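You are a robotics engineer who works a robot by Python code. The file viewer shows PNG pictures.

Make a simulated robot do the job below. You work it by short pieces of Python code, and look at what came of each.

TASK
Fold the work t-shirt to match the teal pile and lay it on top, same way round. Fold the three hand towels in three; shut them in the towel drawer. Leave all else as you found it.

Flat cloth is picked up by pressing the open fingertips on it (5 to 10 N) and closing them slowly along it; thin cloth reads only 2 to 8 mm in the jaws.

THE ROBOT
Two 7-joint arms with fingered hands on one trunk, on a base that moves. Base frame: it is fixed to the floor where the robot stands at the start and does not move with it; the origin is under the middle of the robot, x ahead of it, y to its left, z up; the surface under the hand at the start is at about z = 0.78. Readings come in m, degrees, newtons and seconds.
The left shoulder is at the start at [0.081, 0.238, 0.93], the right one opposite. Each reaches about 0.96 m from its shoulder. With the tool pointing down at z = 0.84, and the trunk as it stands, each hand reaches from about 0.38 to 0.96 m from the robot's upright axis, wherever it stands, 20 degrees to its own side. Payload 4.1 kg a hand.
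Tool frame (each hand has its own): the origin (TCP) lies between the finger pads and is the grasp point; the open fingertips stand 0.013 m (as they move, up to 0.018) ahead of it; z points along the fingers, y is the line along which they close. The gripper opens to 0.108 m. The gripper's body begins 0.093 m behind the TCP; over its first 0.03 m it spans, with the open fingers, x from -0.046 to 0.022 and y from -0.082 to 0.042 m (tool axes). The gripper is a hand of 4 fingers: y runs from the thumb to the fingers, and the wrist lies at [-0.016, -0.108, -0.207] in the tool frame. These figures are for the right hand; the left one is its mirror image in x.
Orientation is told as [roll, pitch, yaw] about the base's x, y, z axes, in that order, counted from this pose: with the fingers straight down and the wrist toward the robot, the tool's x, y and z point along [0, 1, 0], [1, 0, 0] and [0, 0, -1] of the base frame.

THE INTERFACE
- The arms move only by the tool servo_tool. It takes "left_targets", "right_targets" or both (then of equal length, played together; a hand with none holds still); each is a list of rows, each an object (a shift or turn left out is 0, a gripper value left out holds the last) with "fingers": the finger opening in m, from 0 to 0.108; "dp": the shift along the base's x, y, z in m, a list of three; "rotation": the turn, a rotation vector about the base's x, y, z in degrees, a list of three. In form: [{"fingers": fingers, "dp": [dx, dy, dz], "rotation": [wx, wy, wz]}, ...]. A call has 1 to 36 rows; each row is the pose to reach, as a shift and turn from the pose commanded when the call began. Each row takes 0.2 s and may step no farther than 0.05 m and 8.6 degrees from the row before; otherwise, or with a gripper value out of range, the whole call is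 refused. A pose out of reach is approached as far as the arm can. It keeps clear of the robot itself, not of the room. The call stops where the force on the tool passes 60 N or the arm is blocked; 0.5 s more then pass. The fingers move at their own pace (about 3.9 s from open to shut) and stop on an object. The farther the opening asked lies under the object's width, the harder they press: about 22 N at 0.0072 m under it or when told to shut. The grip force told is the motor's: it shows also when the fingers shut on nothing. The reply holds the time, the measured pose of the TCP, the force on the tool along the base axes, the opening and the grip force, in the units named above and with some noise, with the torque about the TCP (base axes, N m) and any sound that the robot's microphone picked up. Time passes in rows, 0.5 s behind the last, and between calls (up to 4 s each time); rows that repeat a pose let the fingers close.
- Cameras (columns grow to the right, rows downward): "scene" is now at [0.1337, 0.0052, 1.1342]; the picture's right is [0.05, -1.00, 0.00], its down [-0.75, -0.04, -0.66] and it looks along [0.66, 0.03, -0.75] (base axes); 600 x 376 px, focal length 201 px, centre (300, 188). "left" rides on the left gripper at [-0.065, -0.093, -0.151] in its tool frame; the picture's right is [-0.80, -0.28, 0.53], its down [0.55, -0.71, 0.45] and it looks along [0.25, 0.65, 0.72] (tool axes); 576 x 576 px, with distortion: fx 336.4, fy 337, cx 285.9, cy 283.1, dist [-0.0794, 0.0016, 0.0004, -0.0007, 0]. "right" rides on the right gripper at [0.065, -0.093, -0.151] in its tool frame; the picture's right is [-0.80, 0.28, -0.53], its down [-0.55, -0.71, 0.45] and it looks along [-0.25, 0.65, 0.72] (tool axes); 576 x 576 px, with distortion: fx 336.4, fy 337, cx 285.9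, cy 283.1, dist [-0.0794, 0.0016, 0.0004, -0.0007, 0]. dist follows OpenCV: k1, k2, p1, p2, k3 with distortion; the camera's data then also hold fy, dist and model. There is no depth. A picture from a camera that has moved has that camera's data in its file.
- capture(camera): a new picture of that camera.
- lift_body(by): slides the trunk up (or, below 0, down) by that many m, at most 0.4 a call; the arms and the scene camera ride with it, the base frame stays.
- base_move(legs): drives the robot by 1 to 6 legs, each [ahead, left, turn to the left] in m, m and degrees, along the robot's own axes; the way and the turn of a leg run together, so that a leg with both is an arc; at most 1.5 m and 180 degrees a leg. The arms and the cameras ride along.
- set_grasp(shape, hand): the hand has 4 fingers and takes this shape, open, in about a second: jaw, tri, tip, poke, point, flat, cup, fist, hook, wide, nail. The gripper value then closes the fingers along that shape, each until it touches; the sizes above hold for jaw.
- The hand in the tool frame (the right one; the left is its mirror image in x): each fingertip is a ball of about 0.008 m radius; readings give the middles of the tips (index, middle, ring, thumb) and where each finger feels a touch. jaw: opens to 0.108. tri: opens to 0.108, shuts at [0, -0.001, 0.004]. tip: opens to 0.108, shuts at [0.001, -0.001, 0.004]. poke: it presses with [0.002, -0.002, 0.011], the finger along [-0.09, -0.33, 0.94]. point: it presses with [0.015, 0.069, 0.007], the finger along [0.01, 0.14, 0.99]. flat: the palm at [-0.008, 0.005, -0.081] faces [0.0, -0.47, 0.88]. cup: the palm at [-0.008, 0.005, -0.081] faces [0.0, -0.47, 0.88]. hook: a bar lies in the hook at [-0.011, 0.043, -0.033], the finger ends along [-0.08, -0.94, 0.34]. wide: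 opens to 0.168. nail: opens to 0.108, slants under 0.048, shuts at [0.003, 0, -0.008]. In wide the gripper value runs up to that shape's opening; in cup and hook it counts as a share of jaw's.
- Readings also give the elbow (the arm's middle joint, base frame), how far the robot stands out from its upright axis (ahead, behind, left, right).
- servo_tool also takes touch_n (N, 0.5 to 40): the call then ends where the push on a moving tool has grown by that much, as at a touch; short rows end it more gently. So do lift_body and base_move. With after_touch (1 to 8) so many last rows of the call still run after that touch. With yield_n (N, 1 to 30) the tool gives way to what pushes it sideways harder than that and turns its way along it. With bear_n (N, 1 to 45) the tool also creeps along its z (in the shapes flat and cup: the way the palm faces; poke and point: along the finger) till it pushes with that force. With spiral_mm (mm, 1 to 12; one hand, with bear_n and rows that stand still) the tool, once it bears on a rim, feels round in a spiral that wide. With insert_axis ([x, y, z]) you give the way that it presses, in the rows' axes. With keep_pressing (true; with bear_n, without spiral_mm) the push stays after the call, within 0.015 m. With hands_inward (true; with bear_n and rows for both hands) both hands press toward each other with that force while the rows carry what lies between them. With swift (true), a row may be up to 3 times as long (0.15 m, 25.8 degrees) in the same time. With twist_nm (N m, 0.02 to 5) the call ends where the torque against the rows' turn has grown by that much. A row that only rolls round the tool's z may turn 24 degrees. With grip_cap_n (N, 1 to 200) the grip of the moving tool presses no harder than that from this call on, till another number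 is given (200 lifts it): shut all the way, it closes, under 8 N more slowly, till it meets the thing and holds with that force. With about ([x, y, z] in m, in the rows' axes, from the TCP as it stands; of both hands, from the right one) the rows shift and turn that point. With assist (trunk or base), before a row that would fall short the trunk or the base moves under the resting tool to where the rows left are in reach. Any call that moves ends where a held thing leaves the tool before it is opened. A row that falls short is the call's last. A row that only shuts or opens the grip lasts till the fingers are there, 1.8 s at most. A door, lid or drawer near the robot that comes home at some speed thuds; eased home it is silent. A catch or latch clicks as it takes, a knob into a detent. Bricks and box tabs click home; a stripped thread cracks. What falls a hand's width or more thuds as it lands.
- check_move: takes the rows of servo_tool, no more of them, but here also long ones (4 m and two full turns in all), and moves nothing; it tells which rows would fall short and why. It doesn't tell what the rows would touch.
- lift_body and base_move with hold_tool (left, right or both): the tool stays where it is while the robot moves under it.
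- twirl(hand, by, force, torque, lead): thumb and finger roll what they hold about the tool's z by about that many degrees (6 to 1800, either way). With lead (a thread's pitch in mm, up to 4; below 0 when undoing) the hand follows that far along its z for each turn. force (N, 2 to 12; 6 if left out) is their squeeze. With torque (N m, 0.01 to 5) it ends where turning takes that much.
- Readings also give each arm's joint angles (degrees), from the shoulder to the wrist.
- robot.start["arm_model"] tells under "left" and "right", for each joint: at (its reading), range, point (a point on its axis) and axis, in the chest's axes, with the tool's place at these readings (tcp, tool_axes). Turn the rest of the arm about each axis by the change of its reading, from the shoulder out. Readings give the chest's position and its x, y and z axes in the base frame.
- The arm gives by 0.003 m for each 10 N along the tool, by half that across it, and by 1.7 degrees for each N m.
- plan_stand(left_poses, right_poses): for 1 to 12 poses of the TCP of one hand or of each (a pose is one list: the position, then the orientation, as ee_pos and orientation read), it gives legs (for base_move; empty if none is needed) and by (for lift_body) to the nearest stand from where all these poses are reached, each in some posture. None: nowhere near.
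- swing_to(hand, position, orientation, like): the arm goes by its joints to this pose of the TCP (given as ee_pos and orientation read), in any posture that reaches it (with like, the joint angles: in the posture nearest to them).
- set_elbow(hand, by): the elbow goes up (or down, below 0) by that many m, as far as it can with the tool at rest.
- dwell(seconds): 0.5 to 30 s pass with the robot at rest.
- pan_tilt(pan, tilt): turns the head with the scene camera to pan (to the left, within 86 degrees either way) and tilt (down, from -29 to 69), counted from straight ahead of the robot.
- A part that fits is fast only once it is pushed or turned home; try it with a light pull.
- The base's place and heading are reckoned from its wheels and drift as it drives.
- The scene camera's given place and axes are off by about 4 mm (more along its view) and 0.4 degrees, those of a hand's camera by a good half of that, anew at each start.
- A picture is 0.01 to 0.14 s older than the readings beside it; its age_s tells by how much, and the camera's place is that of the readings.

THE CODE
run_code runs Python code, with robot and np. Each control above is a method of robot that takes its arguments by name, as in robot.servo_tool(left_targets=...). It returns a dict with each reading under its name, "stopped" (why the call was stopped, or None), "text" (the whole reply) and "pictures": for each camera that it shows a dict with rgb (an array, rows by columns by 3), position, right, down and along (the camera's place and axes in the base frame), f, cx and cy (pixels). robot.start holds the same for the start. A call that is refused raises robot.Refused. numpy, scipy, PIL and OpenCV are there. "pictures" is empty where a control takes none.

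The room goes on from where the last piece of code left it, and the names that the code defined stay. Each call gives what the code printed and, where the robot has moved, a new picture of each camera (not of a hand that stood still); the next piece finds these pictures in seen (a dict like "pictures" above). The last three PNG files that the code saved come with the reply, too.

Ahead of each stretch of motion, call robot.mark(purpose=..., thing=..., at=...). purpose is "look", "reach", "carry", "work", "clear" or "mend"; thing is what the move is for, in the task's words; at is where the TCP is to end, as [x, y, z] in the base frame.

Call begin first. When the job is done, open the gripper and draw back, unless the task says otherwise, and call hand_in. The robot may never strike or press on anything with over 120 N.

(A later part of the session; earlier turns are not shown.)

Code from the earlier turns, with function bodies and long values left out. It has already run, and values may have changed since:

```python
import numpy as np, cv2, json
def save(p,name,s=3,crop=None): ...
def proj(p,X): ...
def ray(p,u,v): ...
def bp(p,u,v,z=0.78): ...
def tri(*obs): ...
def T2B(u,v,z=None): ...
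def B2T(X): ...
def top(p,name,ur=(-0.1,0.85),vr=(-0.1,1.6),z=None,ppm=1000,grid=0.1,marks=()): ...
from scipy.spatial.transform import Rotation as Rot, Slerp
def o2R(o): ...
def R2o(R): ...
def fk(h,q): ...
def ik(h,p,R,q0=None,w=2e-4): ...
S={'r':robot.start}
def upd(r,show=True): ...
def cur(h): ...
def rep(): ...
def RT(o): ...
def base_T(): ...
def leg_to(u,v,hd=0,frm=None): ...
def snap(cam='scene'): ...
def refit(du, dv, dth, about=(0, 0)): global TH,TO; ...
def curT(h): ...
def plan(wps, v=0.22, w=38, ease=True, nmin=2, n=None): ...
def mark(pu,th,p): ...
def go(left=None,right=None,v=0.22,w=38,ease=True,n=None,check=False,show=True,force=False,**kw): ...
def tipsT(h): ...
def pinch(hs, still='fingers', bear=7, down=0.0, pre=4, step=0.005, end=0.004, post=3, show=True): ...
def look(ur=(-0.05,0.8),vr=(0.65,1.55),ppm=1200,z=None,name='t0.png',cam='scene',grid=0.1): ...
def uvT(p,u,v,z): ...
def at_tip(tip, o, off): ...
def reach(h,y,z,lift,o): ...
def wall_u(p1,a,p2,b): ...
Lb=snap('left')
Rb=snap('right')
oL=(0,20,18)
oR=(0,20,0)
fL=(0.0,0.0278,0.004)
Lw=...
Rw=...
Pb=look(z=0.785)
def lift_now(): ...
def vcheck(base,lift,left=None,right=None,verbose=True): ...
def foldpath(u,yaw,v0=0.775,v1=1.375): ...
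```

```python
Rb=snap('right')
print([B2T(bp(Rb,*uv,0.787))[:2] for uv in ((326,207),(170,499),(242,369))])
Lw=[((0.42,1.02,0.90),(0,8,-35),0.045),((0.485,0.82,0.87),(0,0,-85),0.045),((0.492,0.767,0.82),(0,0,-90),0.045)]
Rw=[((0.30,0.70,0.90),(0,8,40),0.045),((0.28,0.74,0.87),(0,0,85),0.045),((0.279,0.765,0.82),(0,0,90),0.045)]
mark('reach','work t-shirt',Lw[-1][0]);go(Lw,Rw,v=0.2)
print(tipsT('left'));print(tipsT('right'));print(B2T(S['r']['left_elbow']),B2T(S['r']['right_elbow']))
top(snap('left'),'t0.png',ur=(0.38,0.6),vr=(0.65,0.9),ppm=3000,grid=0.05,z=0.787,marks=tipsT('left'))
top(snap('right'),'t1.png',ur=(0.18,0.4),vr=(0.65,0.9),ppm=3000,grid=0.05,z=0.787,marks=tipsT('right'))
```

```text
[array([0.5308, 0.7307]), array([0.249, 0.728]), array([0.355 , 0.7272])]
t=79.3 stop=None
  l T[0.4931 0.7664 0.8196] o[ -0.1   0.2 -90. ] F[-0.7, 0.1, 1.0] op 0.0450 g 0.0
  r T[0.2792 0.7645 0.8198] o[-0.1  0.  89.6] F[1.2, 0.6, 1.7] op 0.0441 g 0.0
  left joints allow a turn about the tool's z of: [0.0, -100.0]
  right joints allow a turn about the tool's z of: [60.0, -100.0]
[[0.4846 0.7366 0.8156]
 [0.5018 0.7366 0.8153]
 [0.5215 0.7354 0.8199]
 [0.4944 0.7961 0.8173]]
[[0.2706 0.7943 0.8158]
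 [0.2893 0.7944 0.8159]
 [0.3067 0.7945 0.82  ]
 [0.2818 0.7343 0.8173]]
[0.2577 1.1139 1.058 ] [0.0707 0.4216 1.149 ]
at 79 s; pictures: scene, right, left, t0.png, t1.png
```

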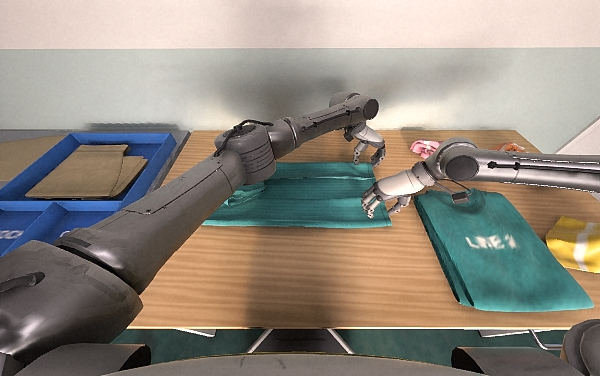

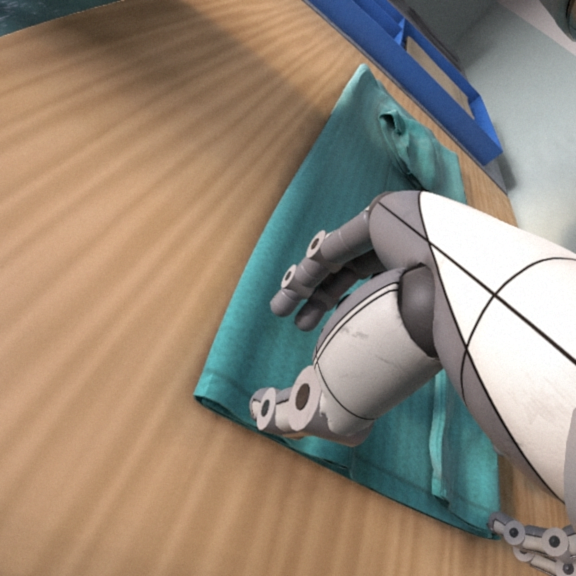

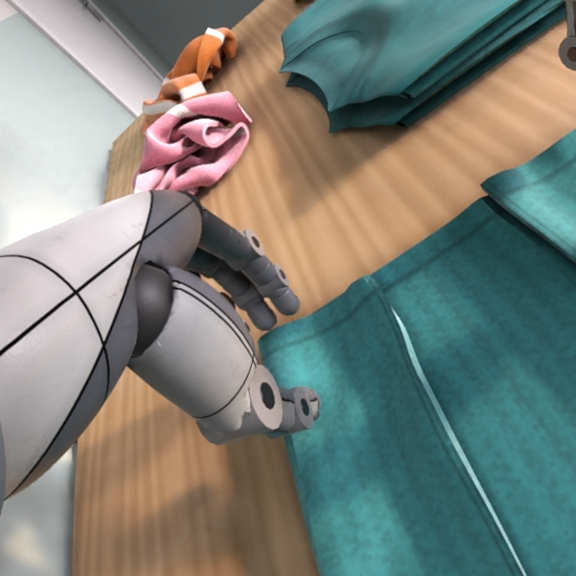

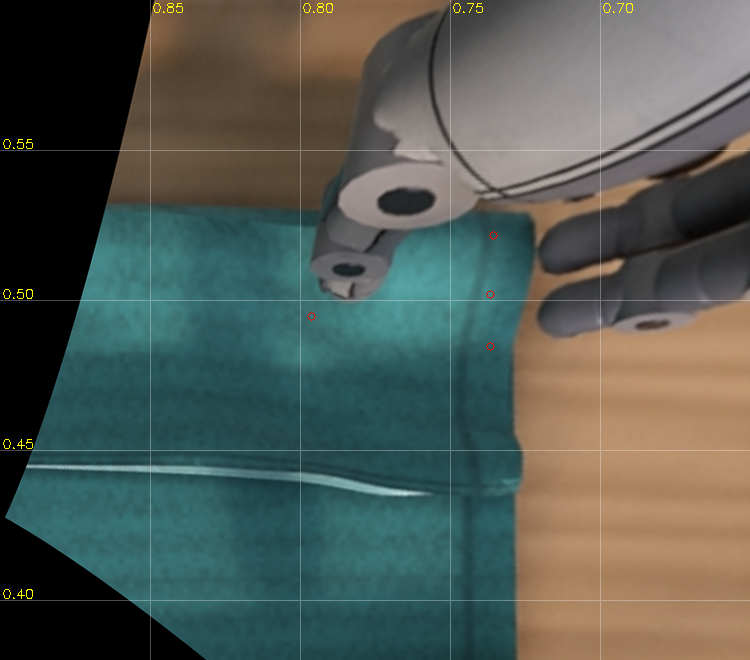

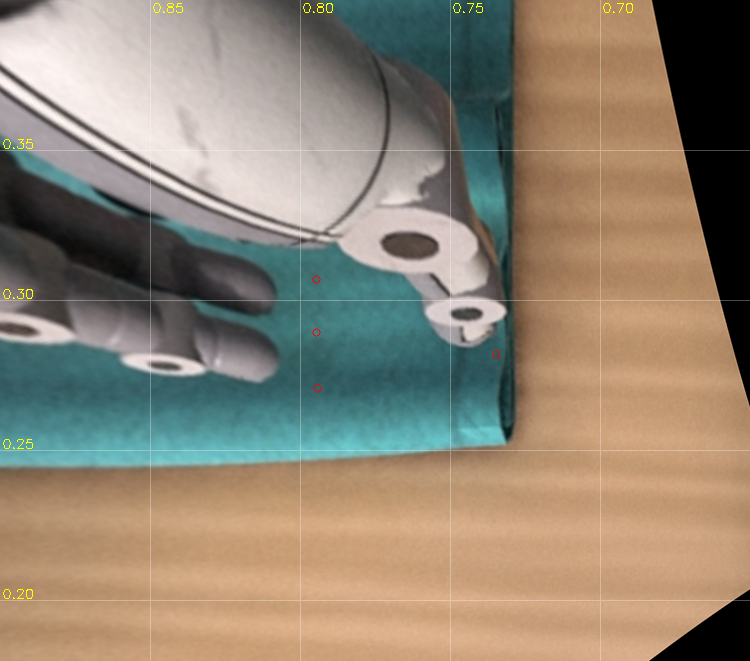

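```python
mark('work','work t-shirt',(0.497,1.345,0.825))
go([((0.497,0.770,0.799),(0,0,-90))],[((0.277,0.770,0.799),(0,0,90))],v=0.06,show=False)
pinch(['left','right'],still={'left':'thumb','right':'fingers'},pre=4,bear=8)
print(tipsT('left'));print(tipsT('right'))
```

```text
t=84.6 stop=None
  l T[0.4953 0.7901 0.7958] o[ -0.1  -0.5 -89.9] F[1.1, 0.3, 8.1] op 0.0125 g 22.0
  r T[0.2768 0.7901 0.7965] o[ 0.1 -0.1 90. ] F[1.4, -1.0, 8.6] op 0.0093 g 22.0
  left joints allow a turn about the tool's z of: [10.0, -100.0]
  right joints allow a turn about the tool's z of: [70.0, -190.0]
[[0.4867 0.7763 0.7913]
 [0.5057 0.7748 0.7919]
 [0.5235 0.7815 0.7957]
 [0.4931 0.7928 0.7969]]
[[0.268  0.802  0.7931]
 [0.2867 0.8021 0.7924]
 [0.3044 0.8014 0.7944]
 [0.2743 0.7835 0.7961]]
at 85 s; pictures: scene, right, left
```

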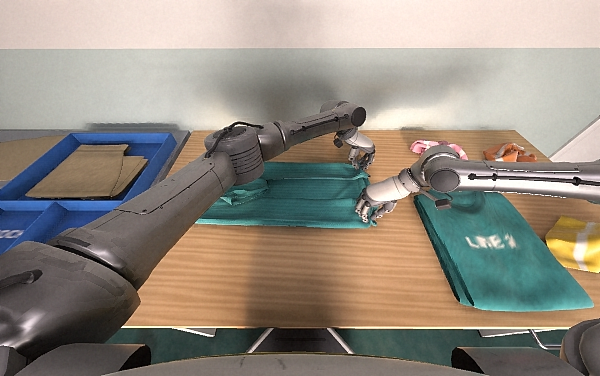

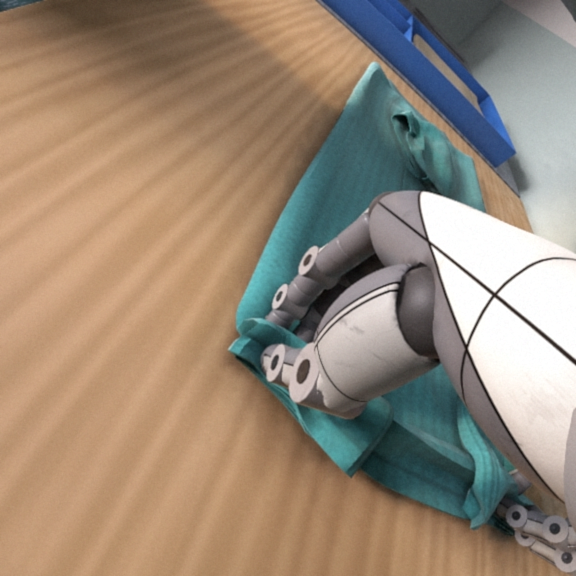

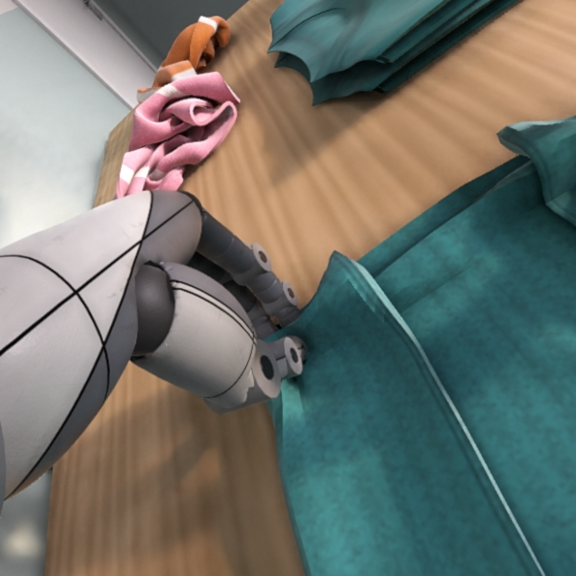

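```python
def two(path,uL,uR,yL=-90,yR=90):
    return [((uL,v,z),(0,0,yL)) for v,z in path],[((uR,v,z),(0,0,yR)) for v,z in path]
Lw,Rw=two([(0.815,0.825),(0.88,0.895),(0.98,0.995),(1.075,1.07)],0.498,0.276)
go(Lw,Rw,v=0.13)
print(B2T(S['r']['left_elbow']),B2T(S['r']['right_elbow']))
Pb=look(z=0.785);save(Pb,'s0.png',4,(100,60,500,300))
```

```text
t=91.1 stop=None
  l T[0.4988 1.0758 1.067 ] o[ -0.    0.2 -90.5] F[-0.2, 2.6, -0.7] op 0.0089 g 22.5
  r T[0.2756 1.0754 1.0664] o[-0.2  0.2 90.1] F[-0.7, 1.3, -1.3] op 0.0059 g 22.4
  left joints allow a turn about the tool's z of: [50.0, -100.0]
  right joints allow a turn about the tool's z of: [170.0, -100.0]
[0.2539 1.3899 1.178 ] [0.2468 0.6268 1.247 ]
at 91 s; pictures: scene, right, left, t0.png, s0.png
```

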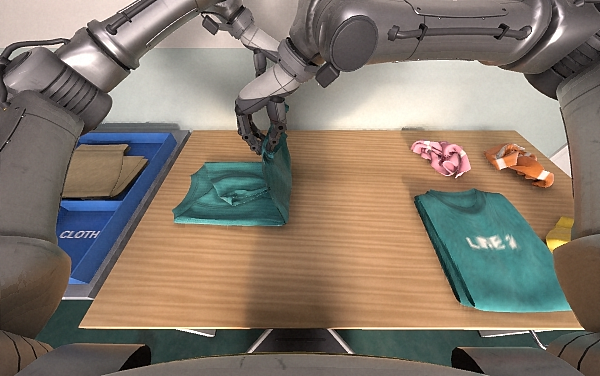

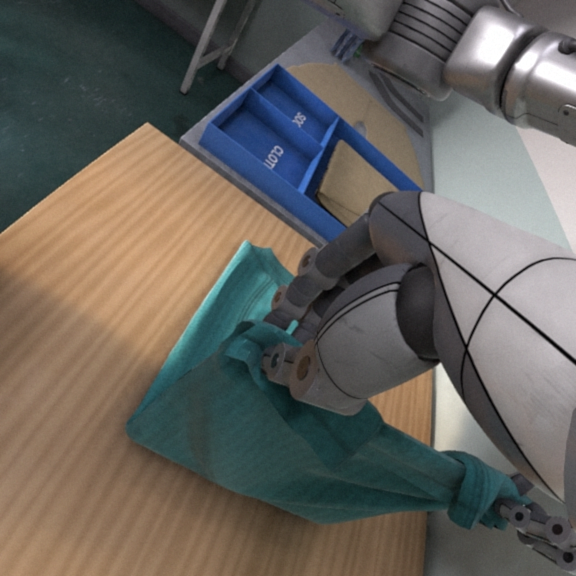

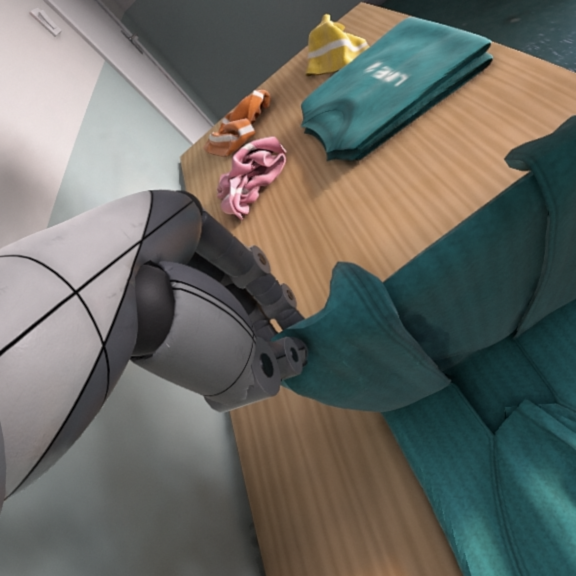

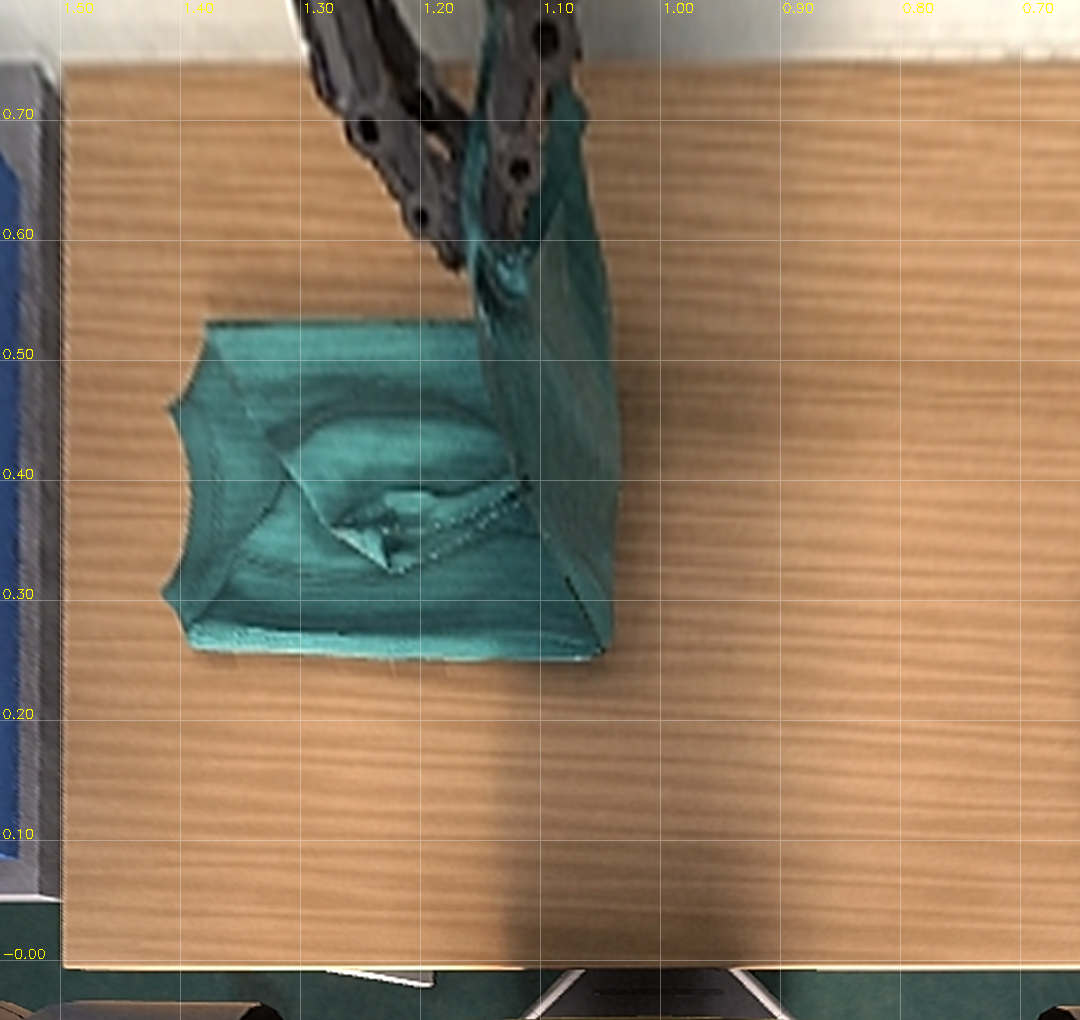

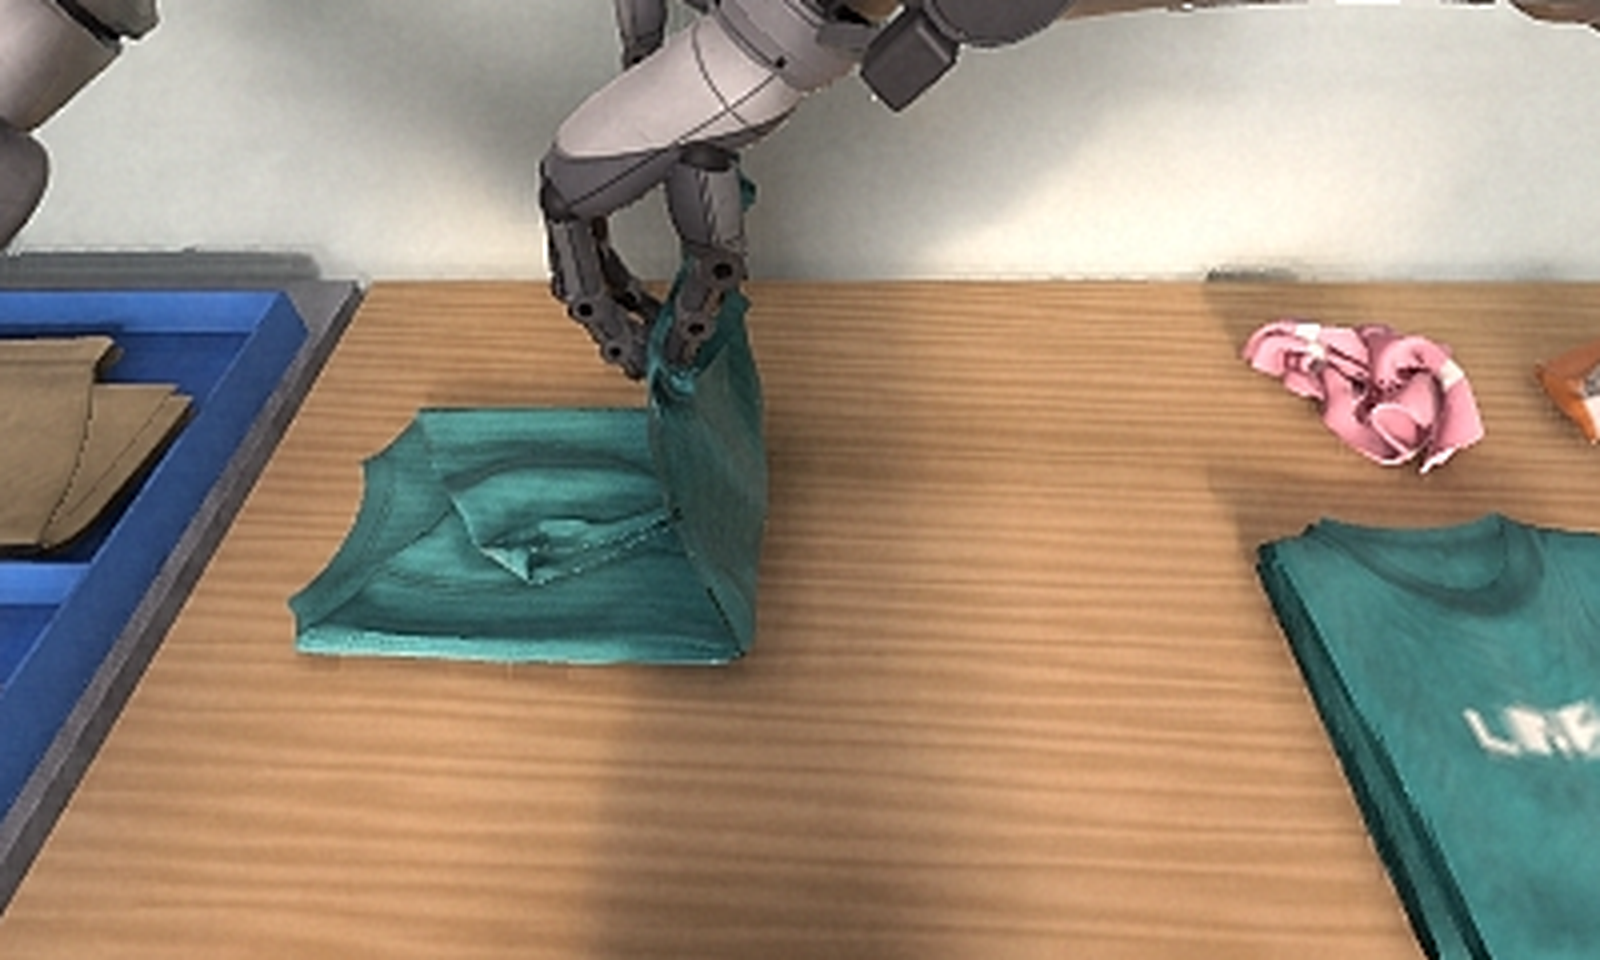

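```python
Lw,Rw=two([(1.16,1.02),(1.25,0.935),(1.315,0.865),(1.338,0.83)],0.50,0.276)
go(Lw,Rw,v=0.13)
print(B2T(S['r']['left_elbow']),B2T(S['r']['right_elbow']))
Pb=look(z=0.795);save(Pb,'s0.png',4,(100,60,500,300))
```

```text
t=99.7 stop=None
  l T[0.4998 1.3382 0.8297] o[  0.    0.1 -89.9] F[-0.9, 1.8, 0.7] op 0.0089 g 21.6
  r T[0.2758 1.3391 0.8297] o[ 0.   0.3 90.1] F[0.6, 0.4, 0.0] op 0.0059 g 22.4
  left joints allow a turn about the tool's z of: [110.0, -90.0]
  right joints allow a turn about the tool's z of: [80.0, -50.0]
[0.173 1.501 1.068] [0.2666 0.8918 1.099 ]
at 100 s; pictures: scene, right, left, t0.png, s0.png
```

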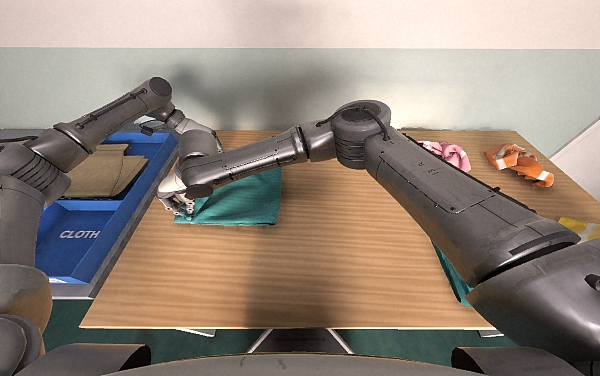

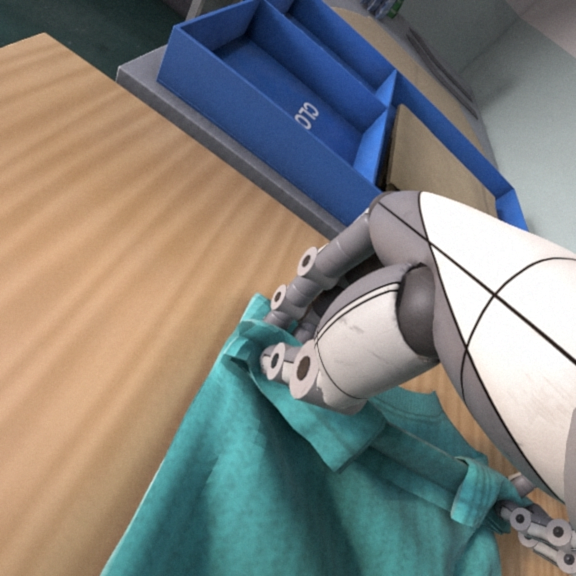

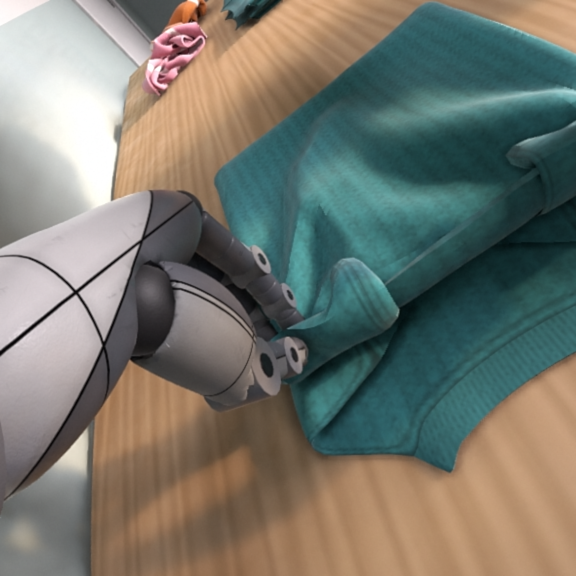

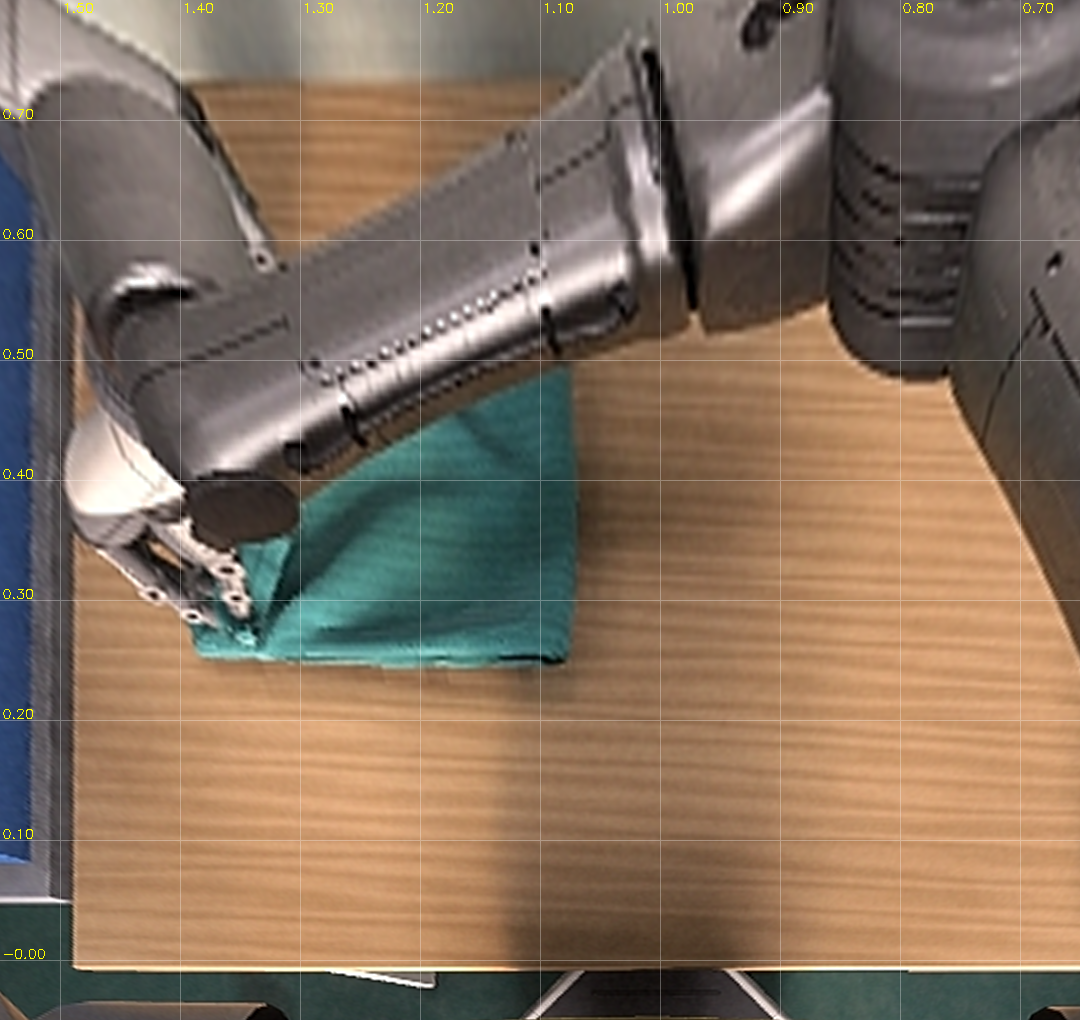

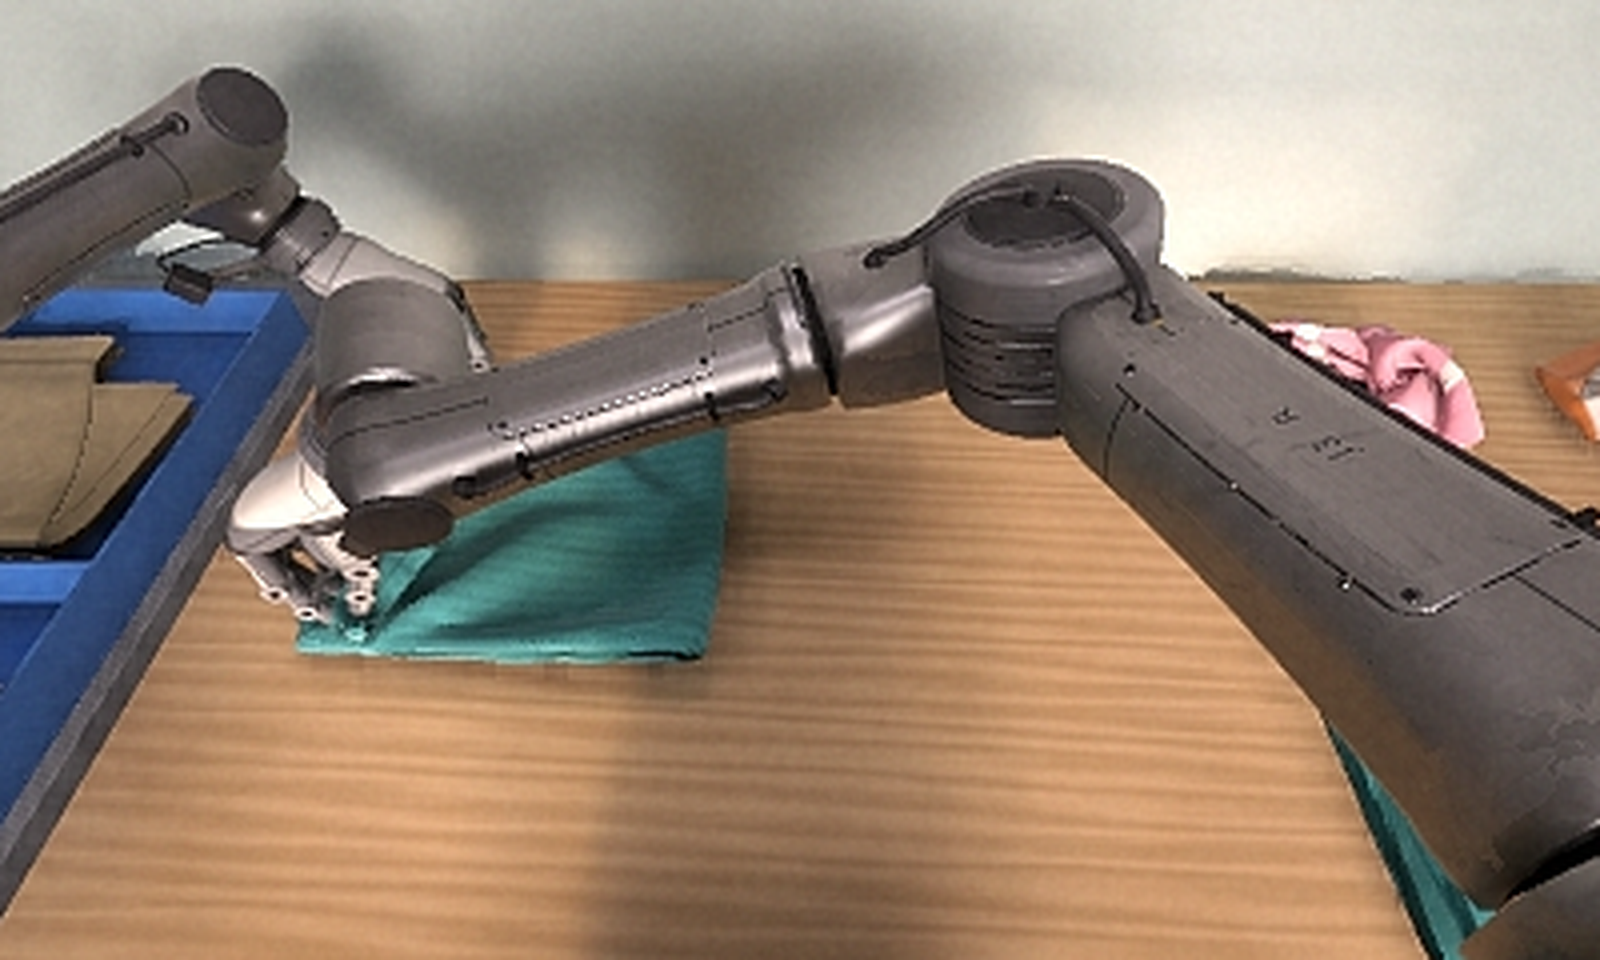

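```python
mark('clear','work t-shirt',(0.48,1.2,0.95))
go([((0.50,1.343,0.815),(0,0,-90))],[((0.276,1.343,0.815),(0,0,90))],v=0.04,show=False)
go([((0.50,1.345,0.817),(0,0,-90),0.035)],[((0.276,1.345,0.817),(0,0,90),0.035)],n=6,ease=False,show=False)
go([((0.50,1.35,0.87),(0,0,-90),0.045),((0.50,1.30,0.94),(0,0,-85),0.06)],[((0.276,1.35,0.87),(0,0,90),0.045),((0.28,1.2,0.95),(0,0,70),0.06),][:2],v=0.15)
Pb=look(z=0.795);save(Pb,'s0.png',4,(100,60,500,300))
```

```text
t=107.1 stop=None
  l T[0.5007 1.3008 0.9402] o[ -0.2  -0.3 -85.4] F[-0.6, -1.8, 1.5] op 0.0585 g 0.1
  r T[0.2798 1.1996 0.9513] o[-0.3 -0.1 70. ] F[-0.2, 0.3, -0.3] op 0.0591 g 0.1
  left joints allow a turn about the tool's z of: [120.0, -210.0]
  right joints allow a turn about the tool's z of: [130.0, -150.0]
at 107 s; pictures: scene, right, left, t0.png, s0.png
```

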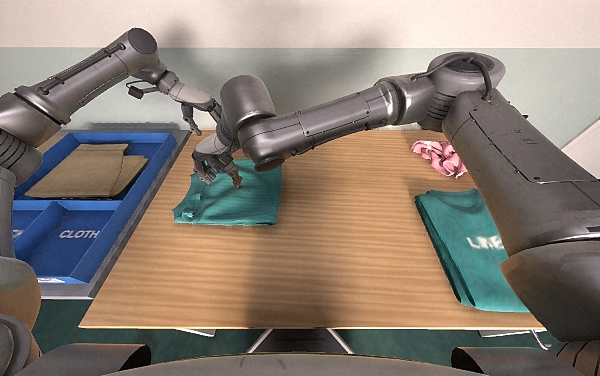

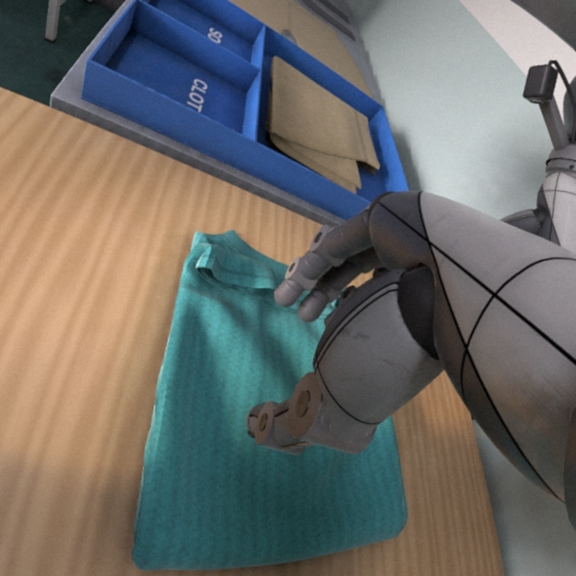

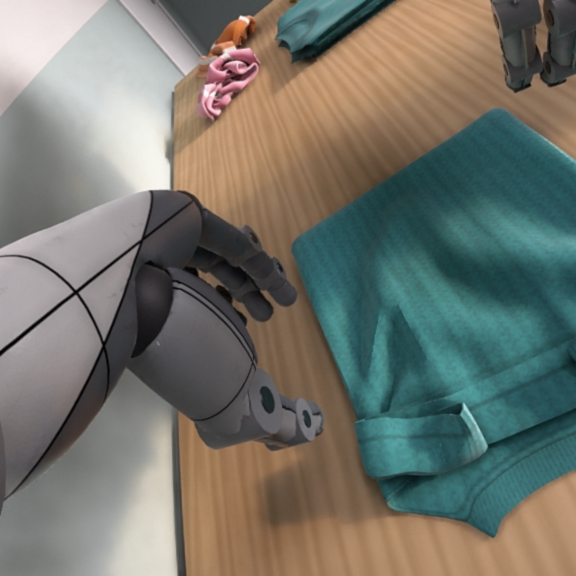

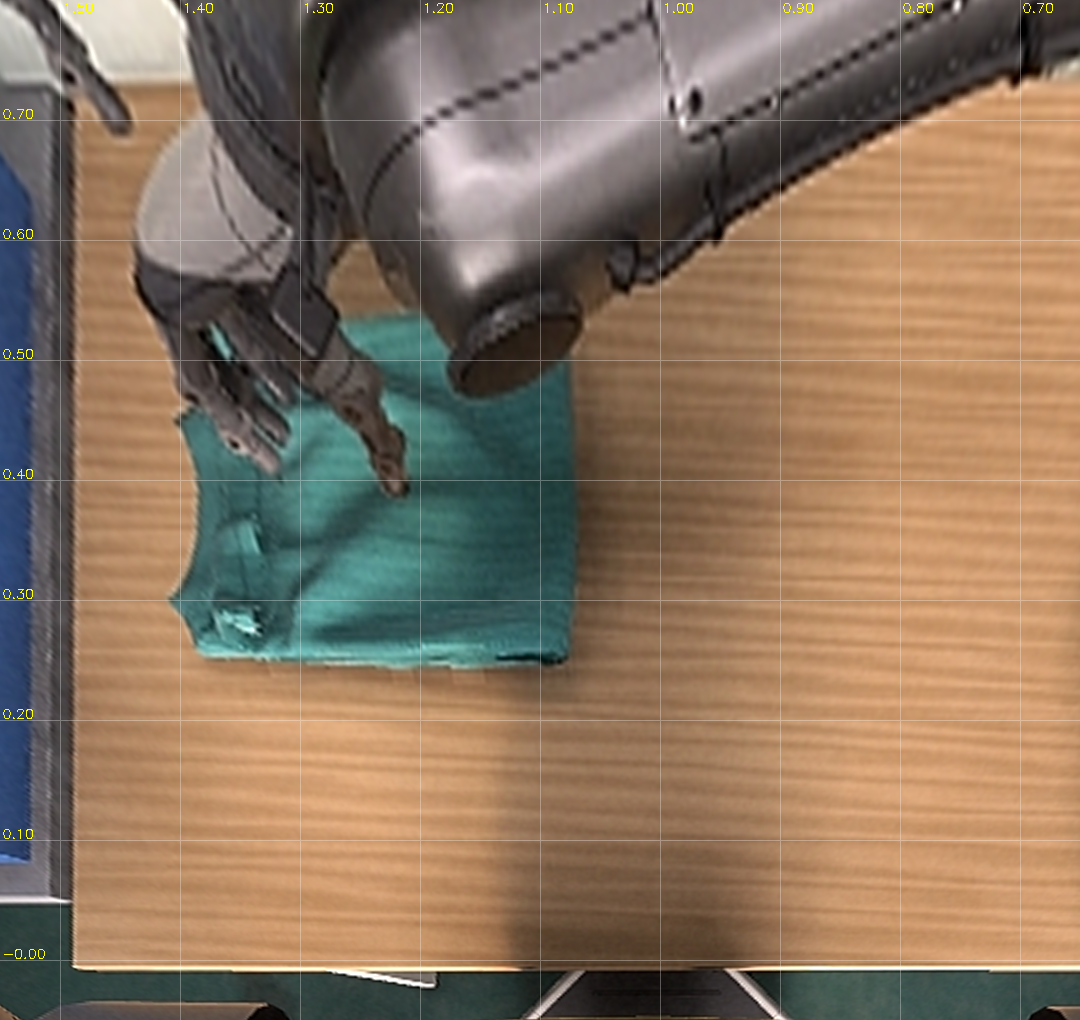

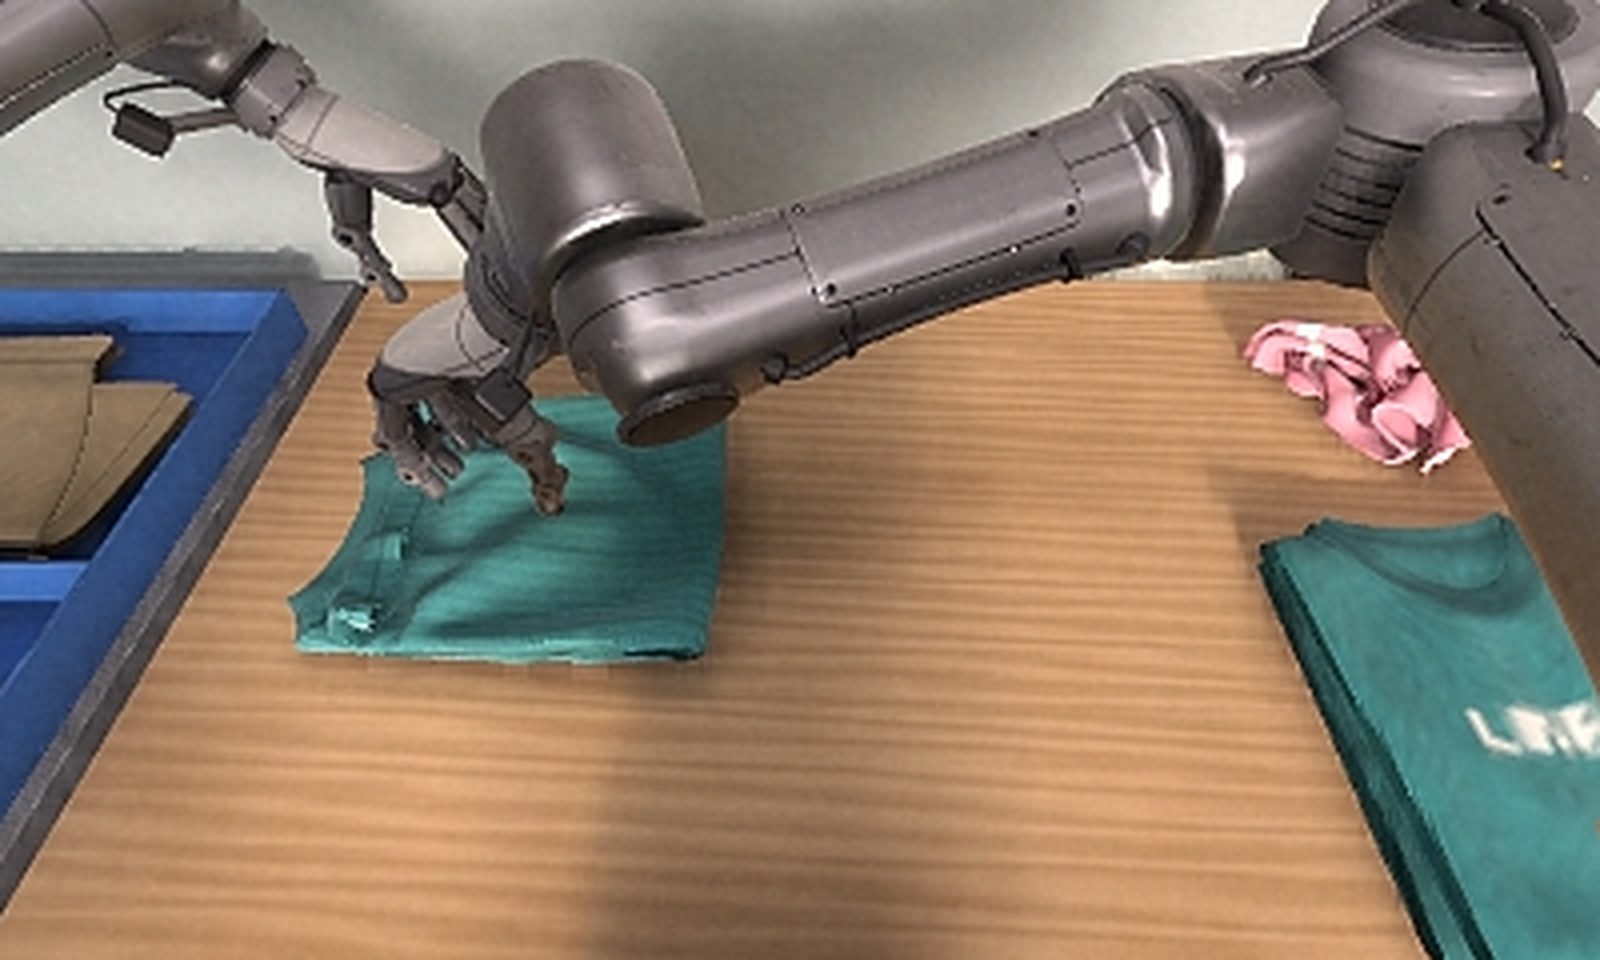

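```python
def pick(u,mid):
    return [((u,1.10,0.92),mid),((u,1.09,0.85),(0,6,-90)),((u,1.09,0.797),(0,6,-90)),((u,1.15,0.95),(0,0,-90)),((u,1.2,1.0),(0,-10,-90))]
for lift in (0.2,0.32):
  for base in [(-0.19,1.15,0),(-0.19,1.25,0),(-0.22,1.15,-15),(-0.22,1.25,-15),(-0.25,1.25,-30),(-0.3,1.3,-30)]:
    t=vcheck(base,lift,pick(0.49,(0,0,-85)),pick(0.28,(0,0,0)),verbose=False)
    import re
    print(lift,base,' | '.join(re.sub(r'degrees;.*','',l) for l in t.split('\n')))
```

```text
0.2 (-0.19, 1.15, 0) right hand would fall short: row 2, 3, 4, 5 (row 2: joint 6, 7 at its end (1 is at the shoulder); short by 0.026 m and 34.0 
0.2 (-0.19, 1.25, 0) right hand would fall short: row 1, 2, 3, 4, 5 (row 1: joint 3, 4 at its end (1 is at the shoulder); short by 0.093 m and 19.0 
0.2 (-0.22, 1.15, -15) right hand would fall short: row 2, 3, 4, 5 (row 2: joint 6, 7 at its end (1 is at the shoulder); short by 0.011 m and 14.0 
0.2 (-0.22, 1.25, -15) right hand would fall short: row 3, 4, 5 (row 3: the arm would meet the robot's body; short by 0.045 m and 0.0 
0.2 (-0.25, 1.25, -30) right hand would fall short: row 5 (row 5: the arm would meet the robot's body; short by 0.047 m and 8.0 
0.2 (-0.3, 1.3, -30) right hand would fall short: row 5 (row 5: the arm would meet the robot's body; short by 0.034 m and 5.0 
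0.32 (-0.19, 1.15, 0) right hand would fall short: row 2, 3, 4, 5 (row 2: joint 6, 7 at its end (1 is at the shoulder); short by 0.021 m and 28.0 
0.32 (-0.19, 1.25, 0) right hand would fall short: row 2, 3, 4, 5 (row 2: joint 6, 7 at its end (1 is at the shoulder); short by 0.013 m and 17.0 
0.32 (-0.22, 1.15, -15) right hand would fall short: row 2, 3, 4, 5 (row 2: joint 6, 7 at its end (1 is at the shoulder); short by 0.004 m and 6.0 
0.32 (-0.22, 1.25, -15) right hand would fall short: row 4, 5 (row 4: joint 6, 7 at its end (1 is at the shoulder); short by 0.124 m and 6.0 
0.32 (-0.25, 1.25, -30) right hand would fall short: row 5 (row 5: the arm would meet the robot's body; short by 0.035 m and 5.0 
0.32 (-0.3, 1.3, -30) right hand would fall short: row 5 (row 5: the arm would meet the robot's body; short by 0.022 m and 3.0
at 107 s; pictures: scene
```

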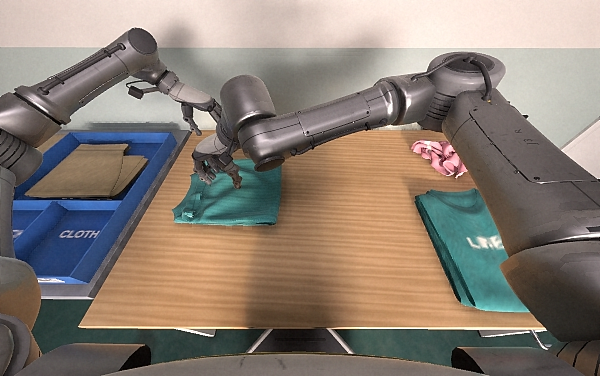

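```python
def pair(c,yaw,half,pitch=0,roll=0):
    # both hands side by side about centre c, facing yaw
    l=np.array([-np.sin(np.radians(yaw)),np.cos(np.radians(yaw)),0])*half
    return (tuple(np.array(c)+l),(roll,pitch,yaw)),(tuple(np.array(c)-l),(-roll,pitch,yaw))
def rel(w,base,lift):
    A=Rot.from_euler('z',-base[2],degrees=True).as_matrix()
    return (tuple(A@(np.array(w[0])-np.array([base[0],base[1],lift]))),(w[1][0],w[1][1],w[1][2]-base[2]))
def seqcheck(seq):
    Ls=[rel(p[0],b,l) for p,b,l in seq];Rs=[rel(p[1],b,l) for p,b,l in seq]
    t=vcheck((0,0,0),0,Ls,Rs,verbose=False);print(' | '.join(re.sub(r'degrees;.*','',l) for l in t.split('\n')))
for B1 in [(-0.30,1.27,-32),(-0.31,1.28,-40)]:
  B2=(-0.42,0.47,0)
  seq=[((((0.49,1.1,0.95),(0,0,-85)),((0.28,1.1,0.95),(0,0,-20))),B1,0.32),(pair((0.385,1.09,0.85),-90,0.105,6),B1,0.32),(pair((0.385,1.09,0.797),-90,0.105,6),B1,0.32),
   (pair((0.385,1.13,0.92),-90,0.105,0),B1,0.32),(pair((0.385,1.14,1.02),-85,0.105,-10),B1,0.32),
   (pair((0.36,1.05,1.23),-60,0.105,-20),B1,0.5),(pair((0.34,0.88,1.23),B1[2],0.105,-30),B1,0.5),
   (pair((0.39,0.47,1.2),0,0.105,-30),B2,0.5),(pair((0.2,0.47,1.0),0,0.105,-35),B2,0.5),(pair((0.035,0.47,0.835),0,0.105,-45),B2,0.5),(pair((-0.03,0.47,0.84),0,0.105,-45),B2,0.5)]
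  seqcheck(seq)
```

```text
every row is in reach
right hand would fall short: row 2, 3, 4, 5, 6 (row 2: the arm would meet the robot's body; short by 0.006 m and 4.0
at 107 s; pictures: scene
```

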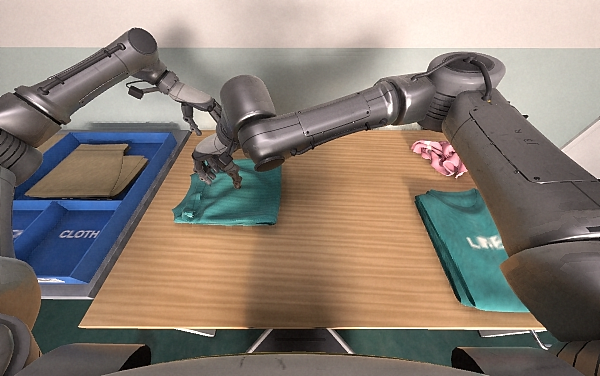

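```python
mark('reach','work t-shirt',(0.49,1.09,0.85))
upd(robot.lift_body(by=0.12),False)
upd(robot.base_move(legs=[leg_to(-0.30,1.27,-32)]));print(base_T())
Pb=look(z=0.778,vr=(0.2,1.6),ppm=1000)
```

```text
t=111.3 stop=None
  l T[0.4414 1.1448 1.0595] o[  -0.2   -0.2 -118.3] F[0.8, 0.0, 1.6] op 0.0585 g 0.0
  r T[0.2017 1.1797 1.0702] o[-0.2  0.1 37.2] F[-0.5, 0.3, -0.9] op 0.0593 g 0.0
[ -0.2958   1.2673 -32.55  ]
at 111 s; pictures: scene, right, left, t0.png
```

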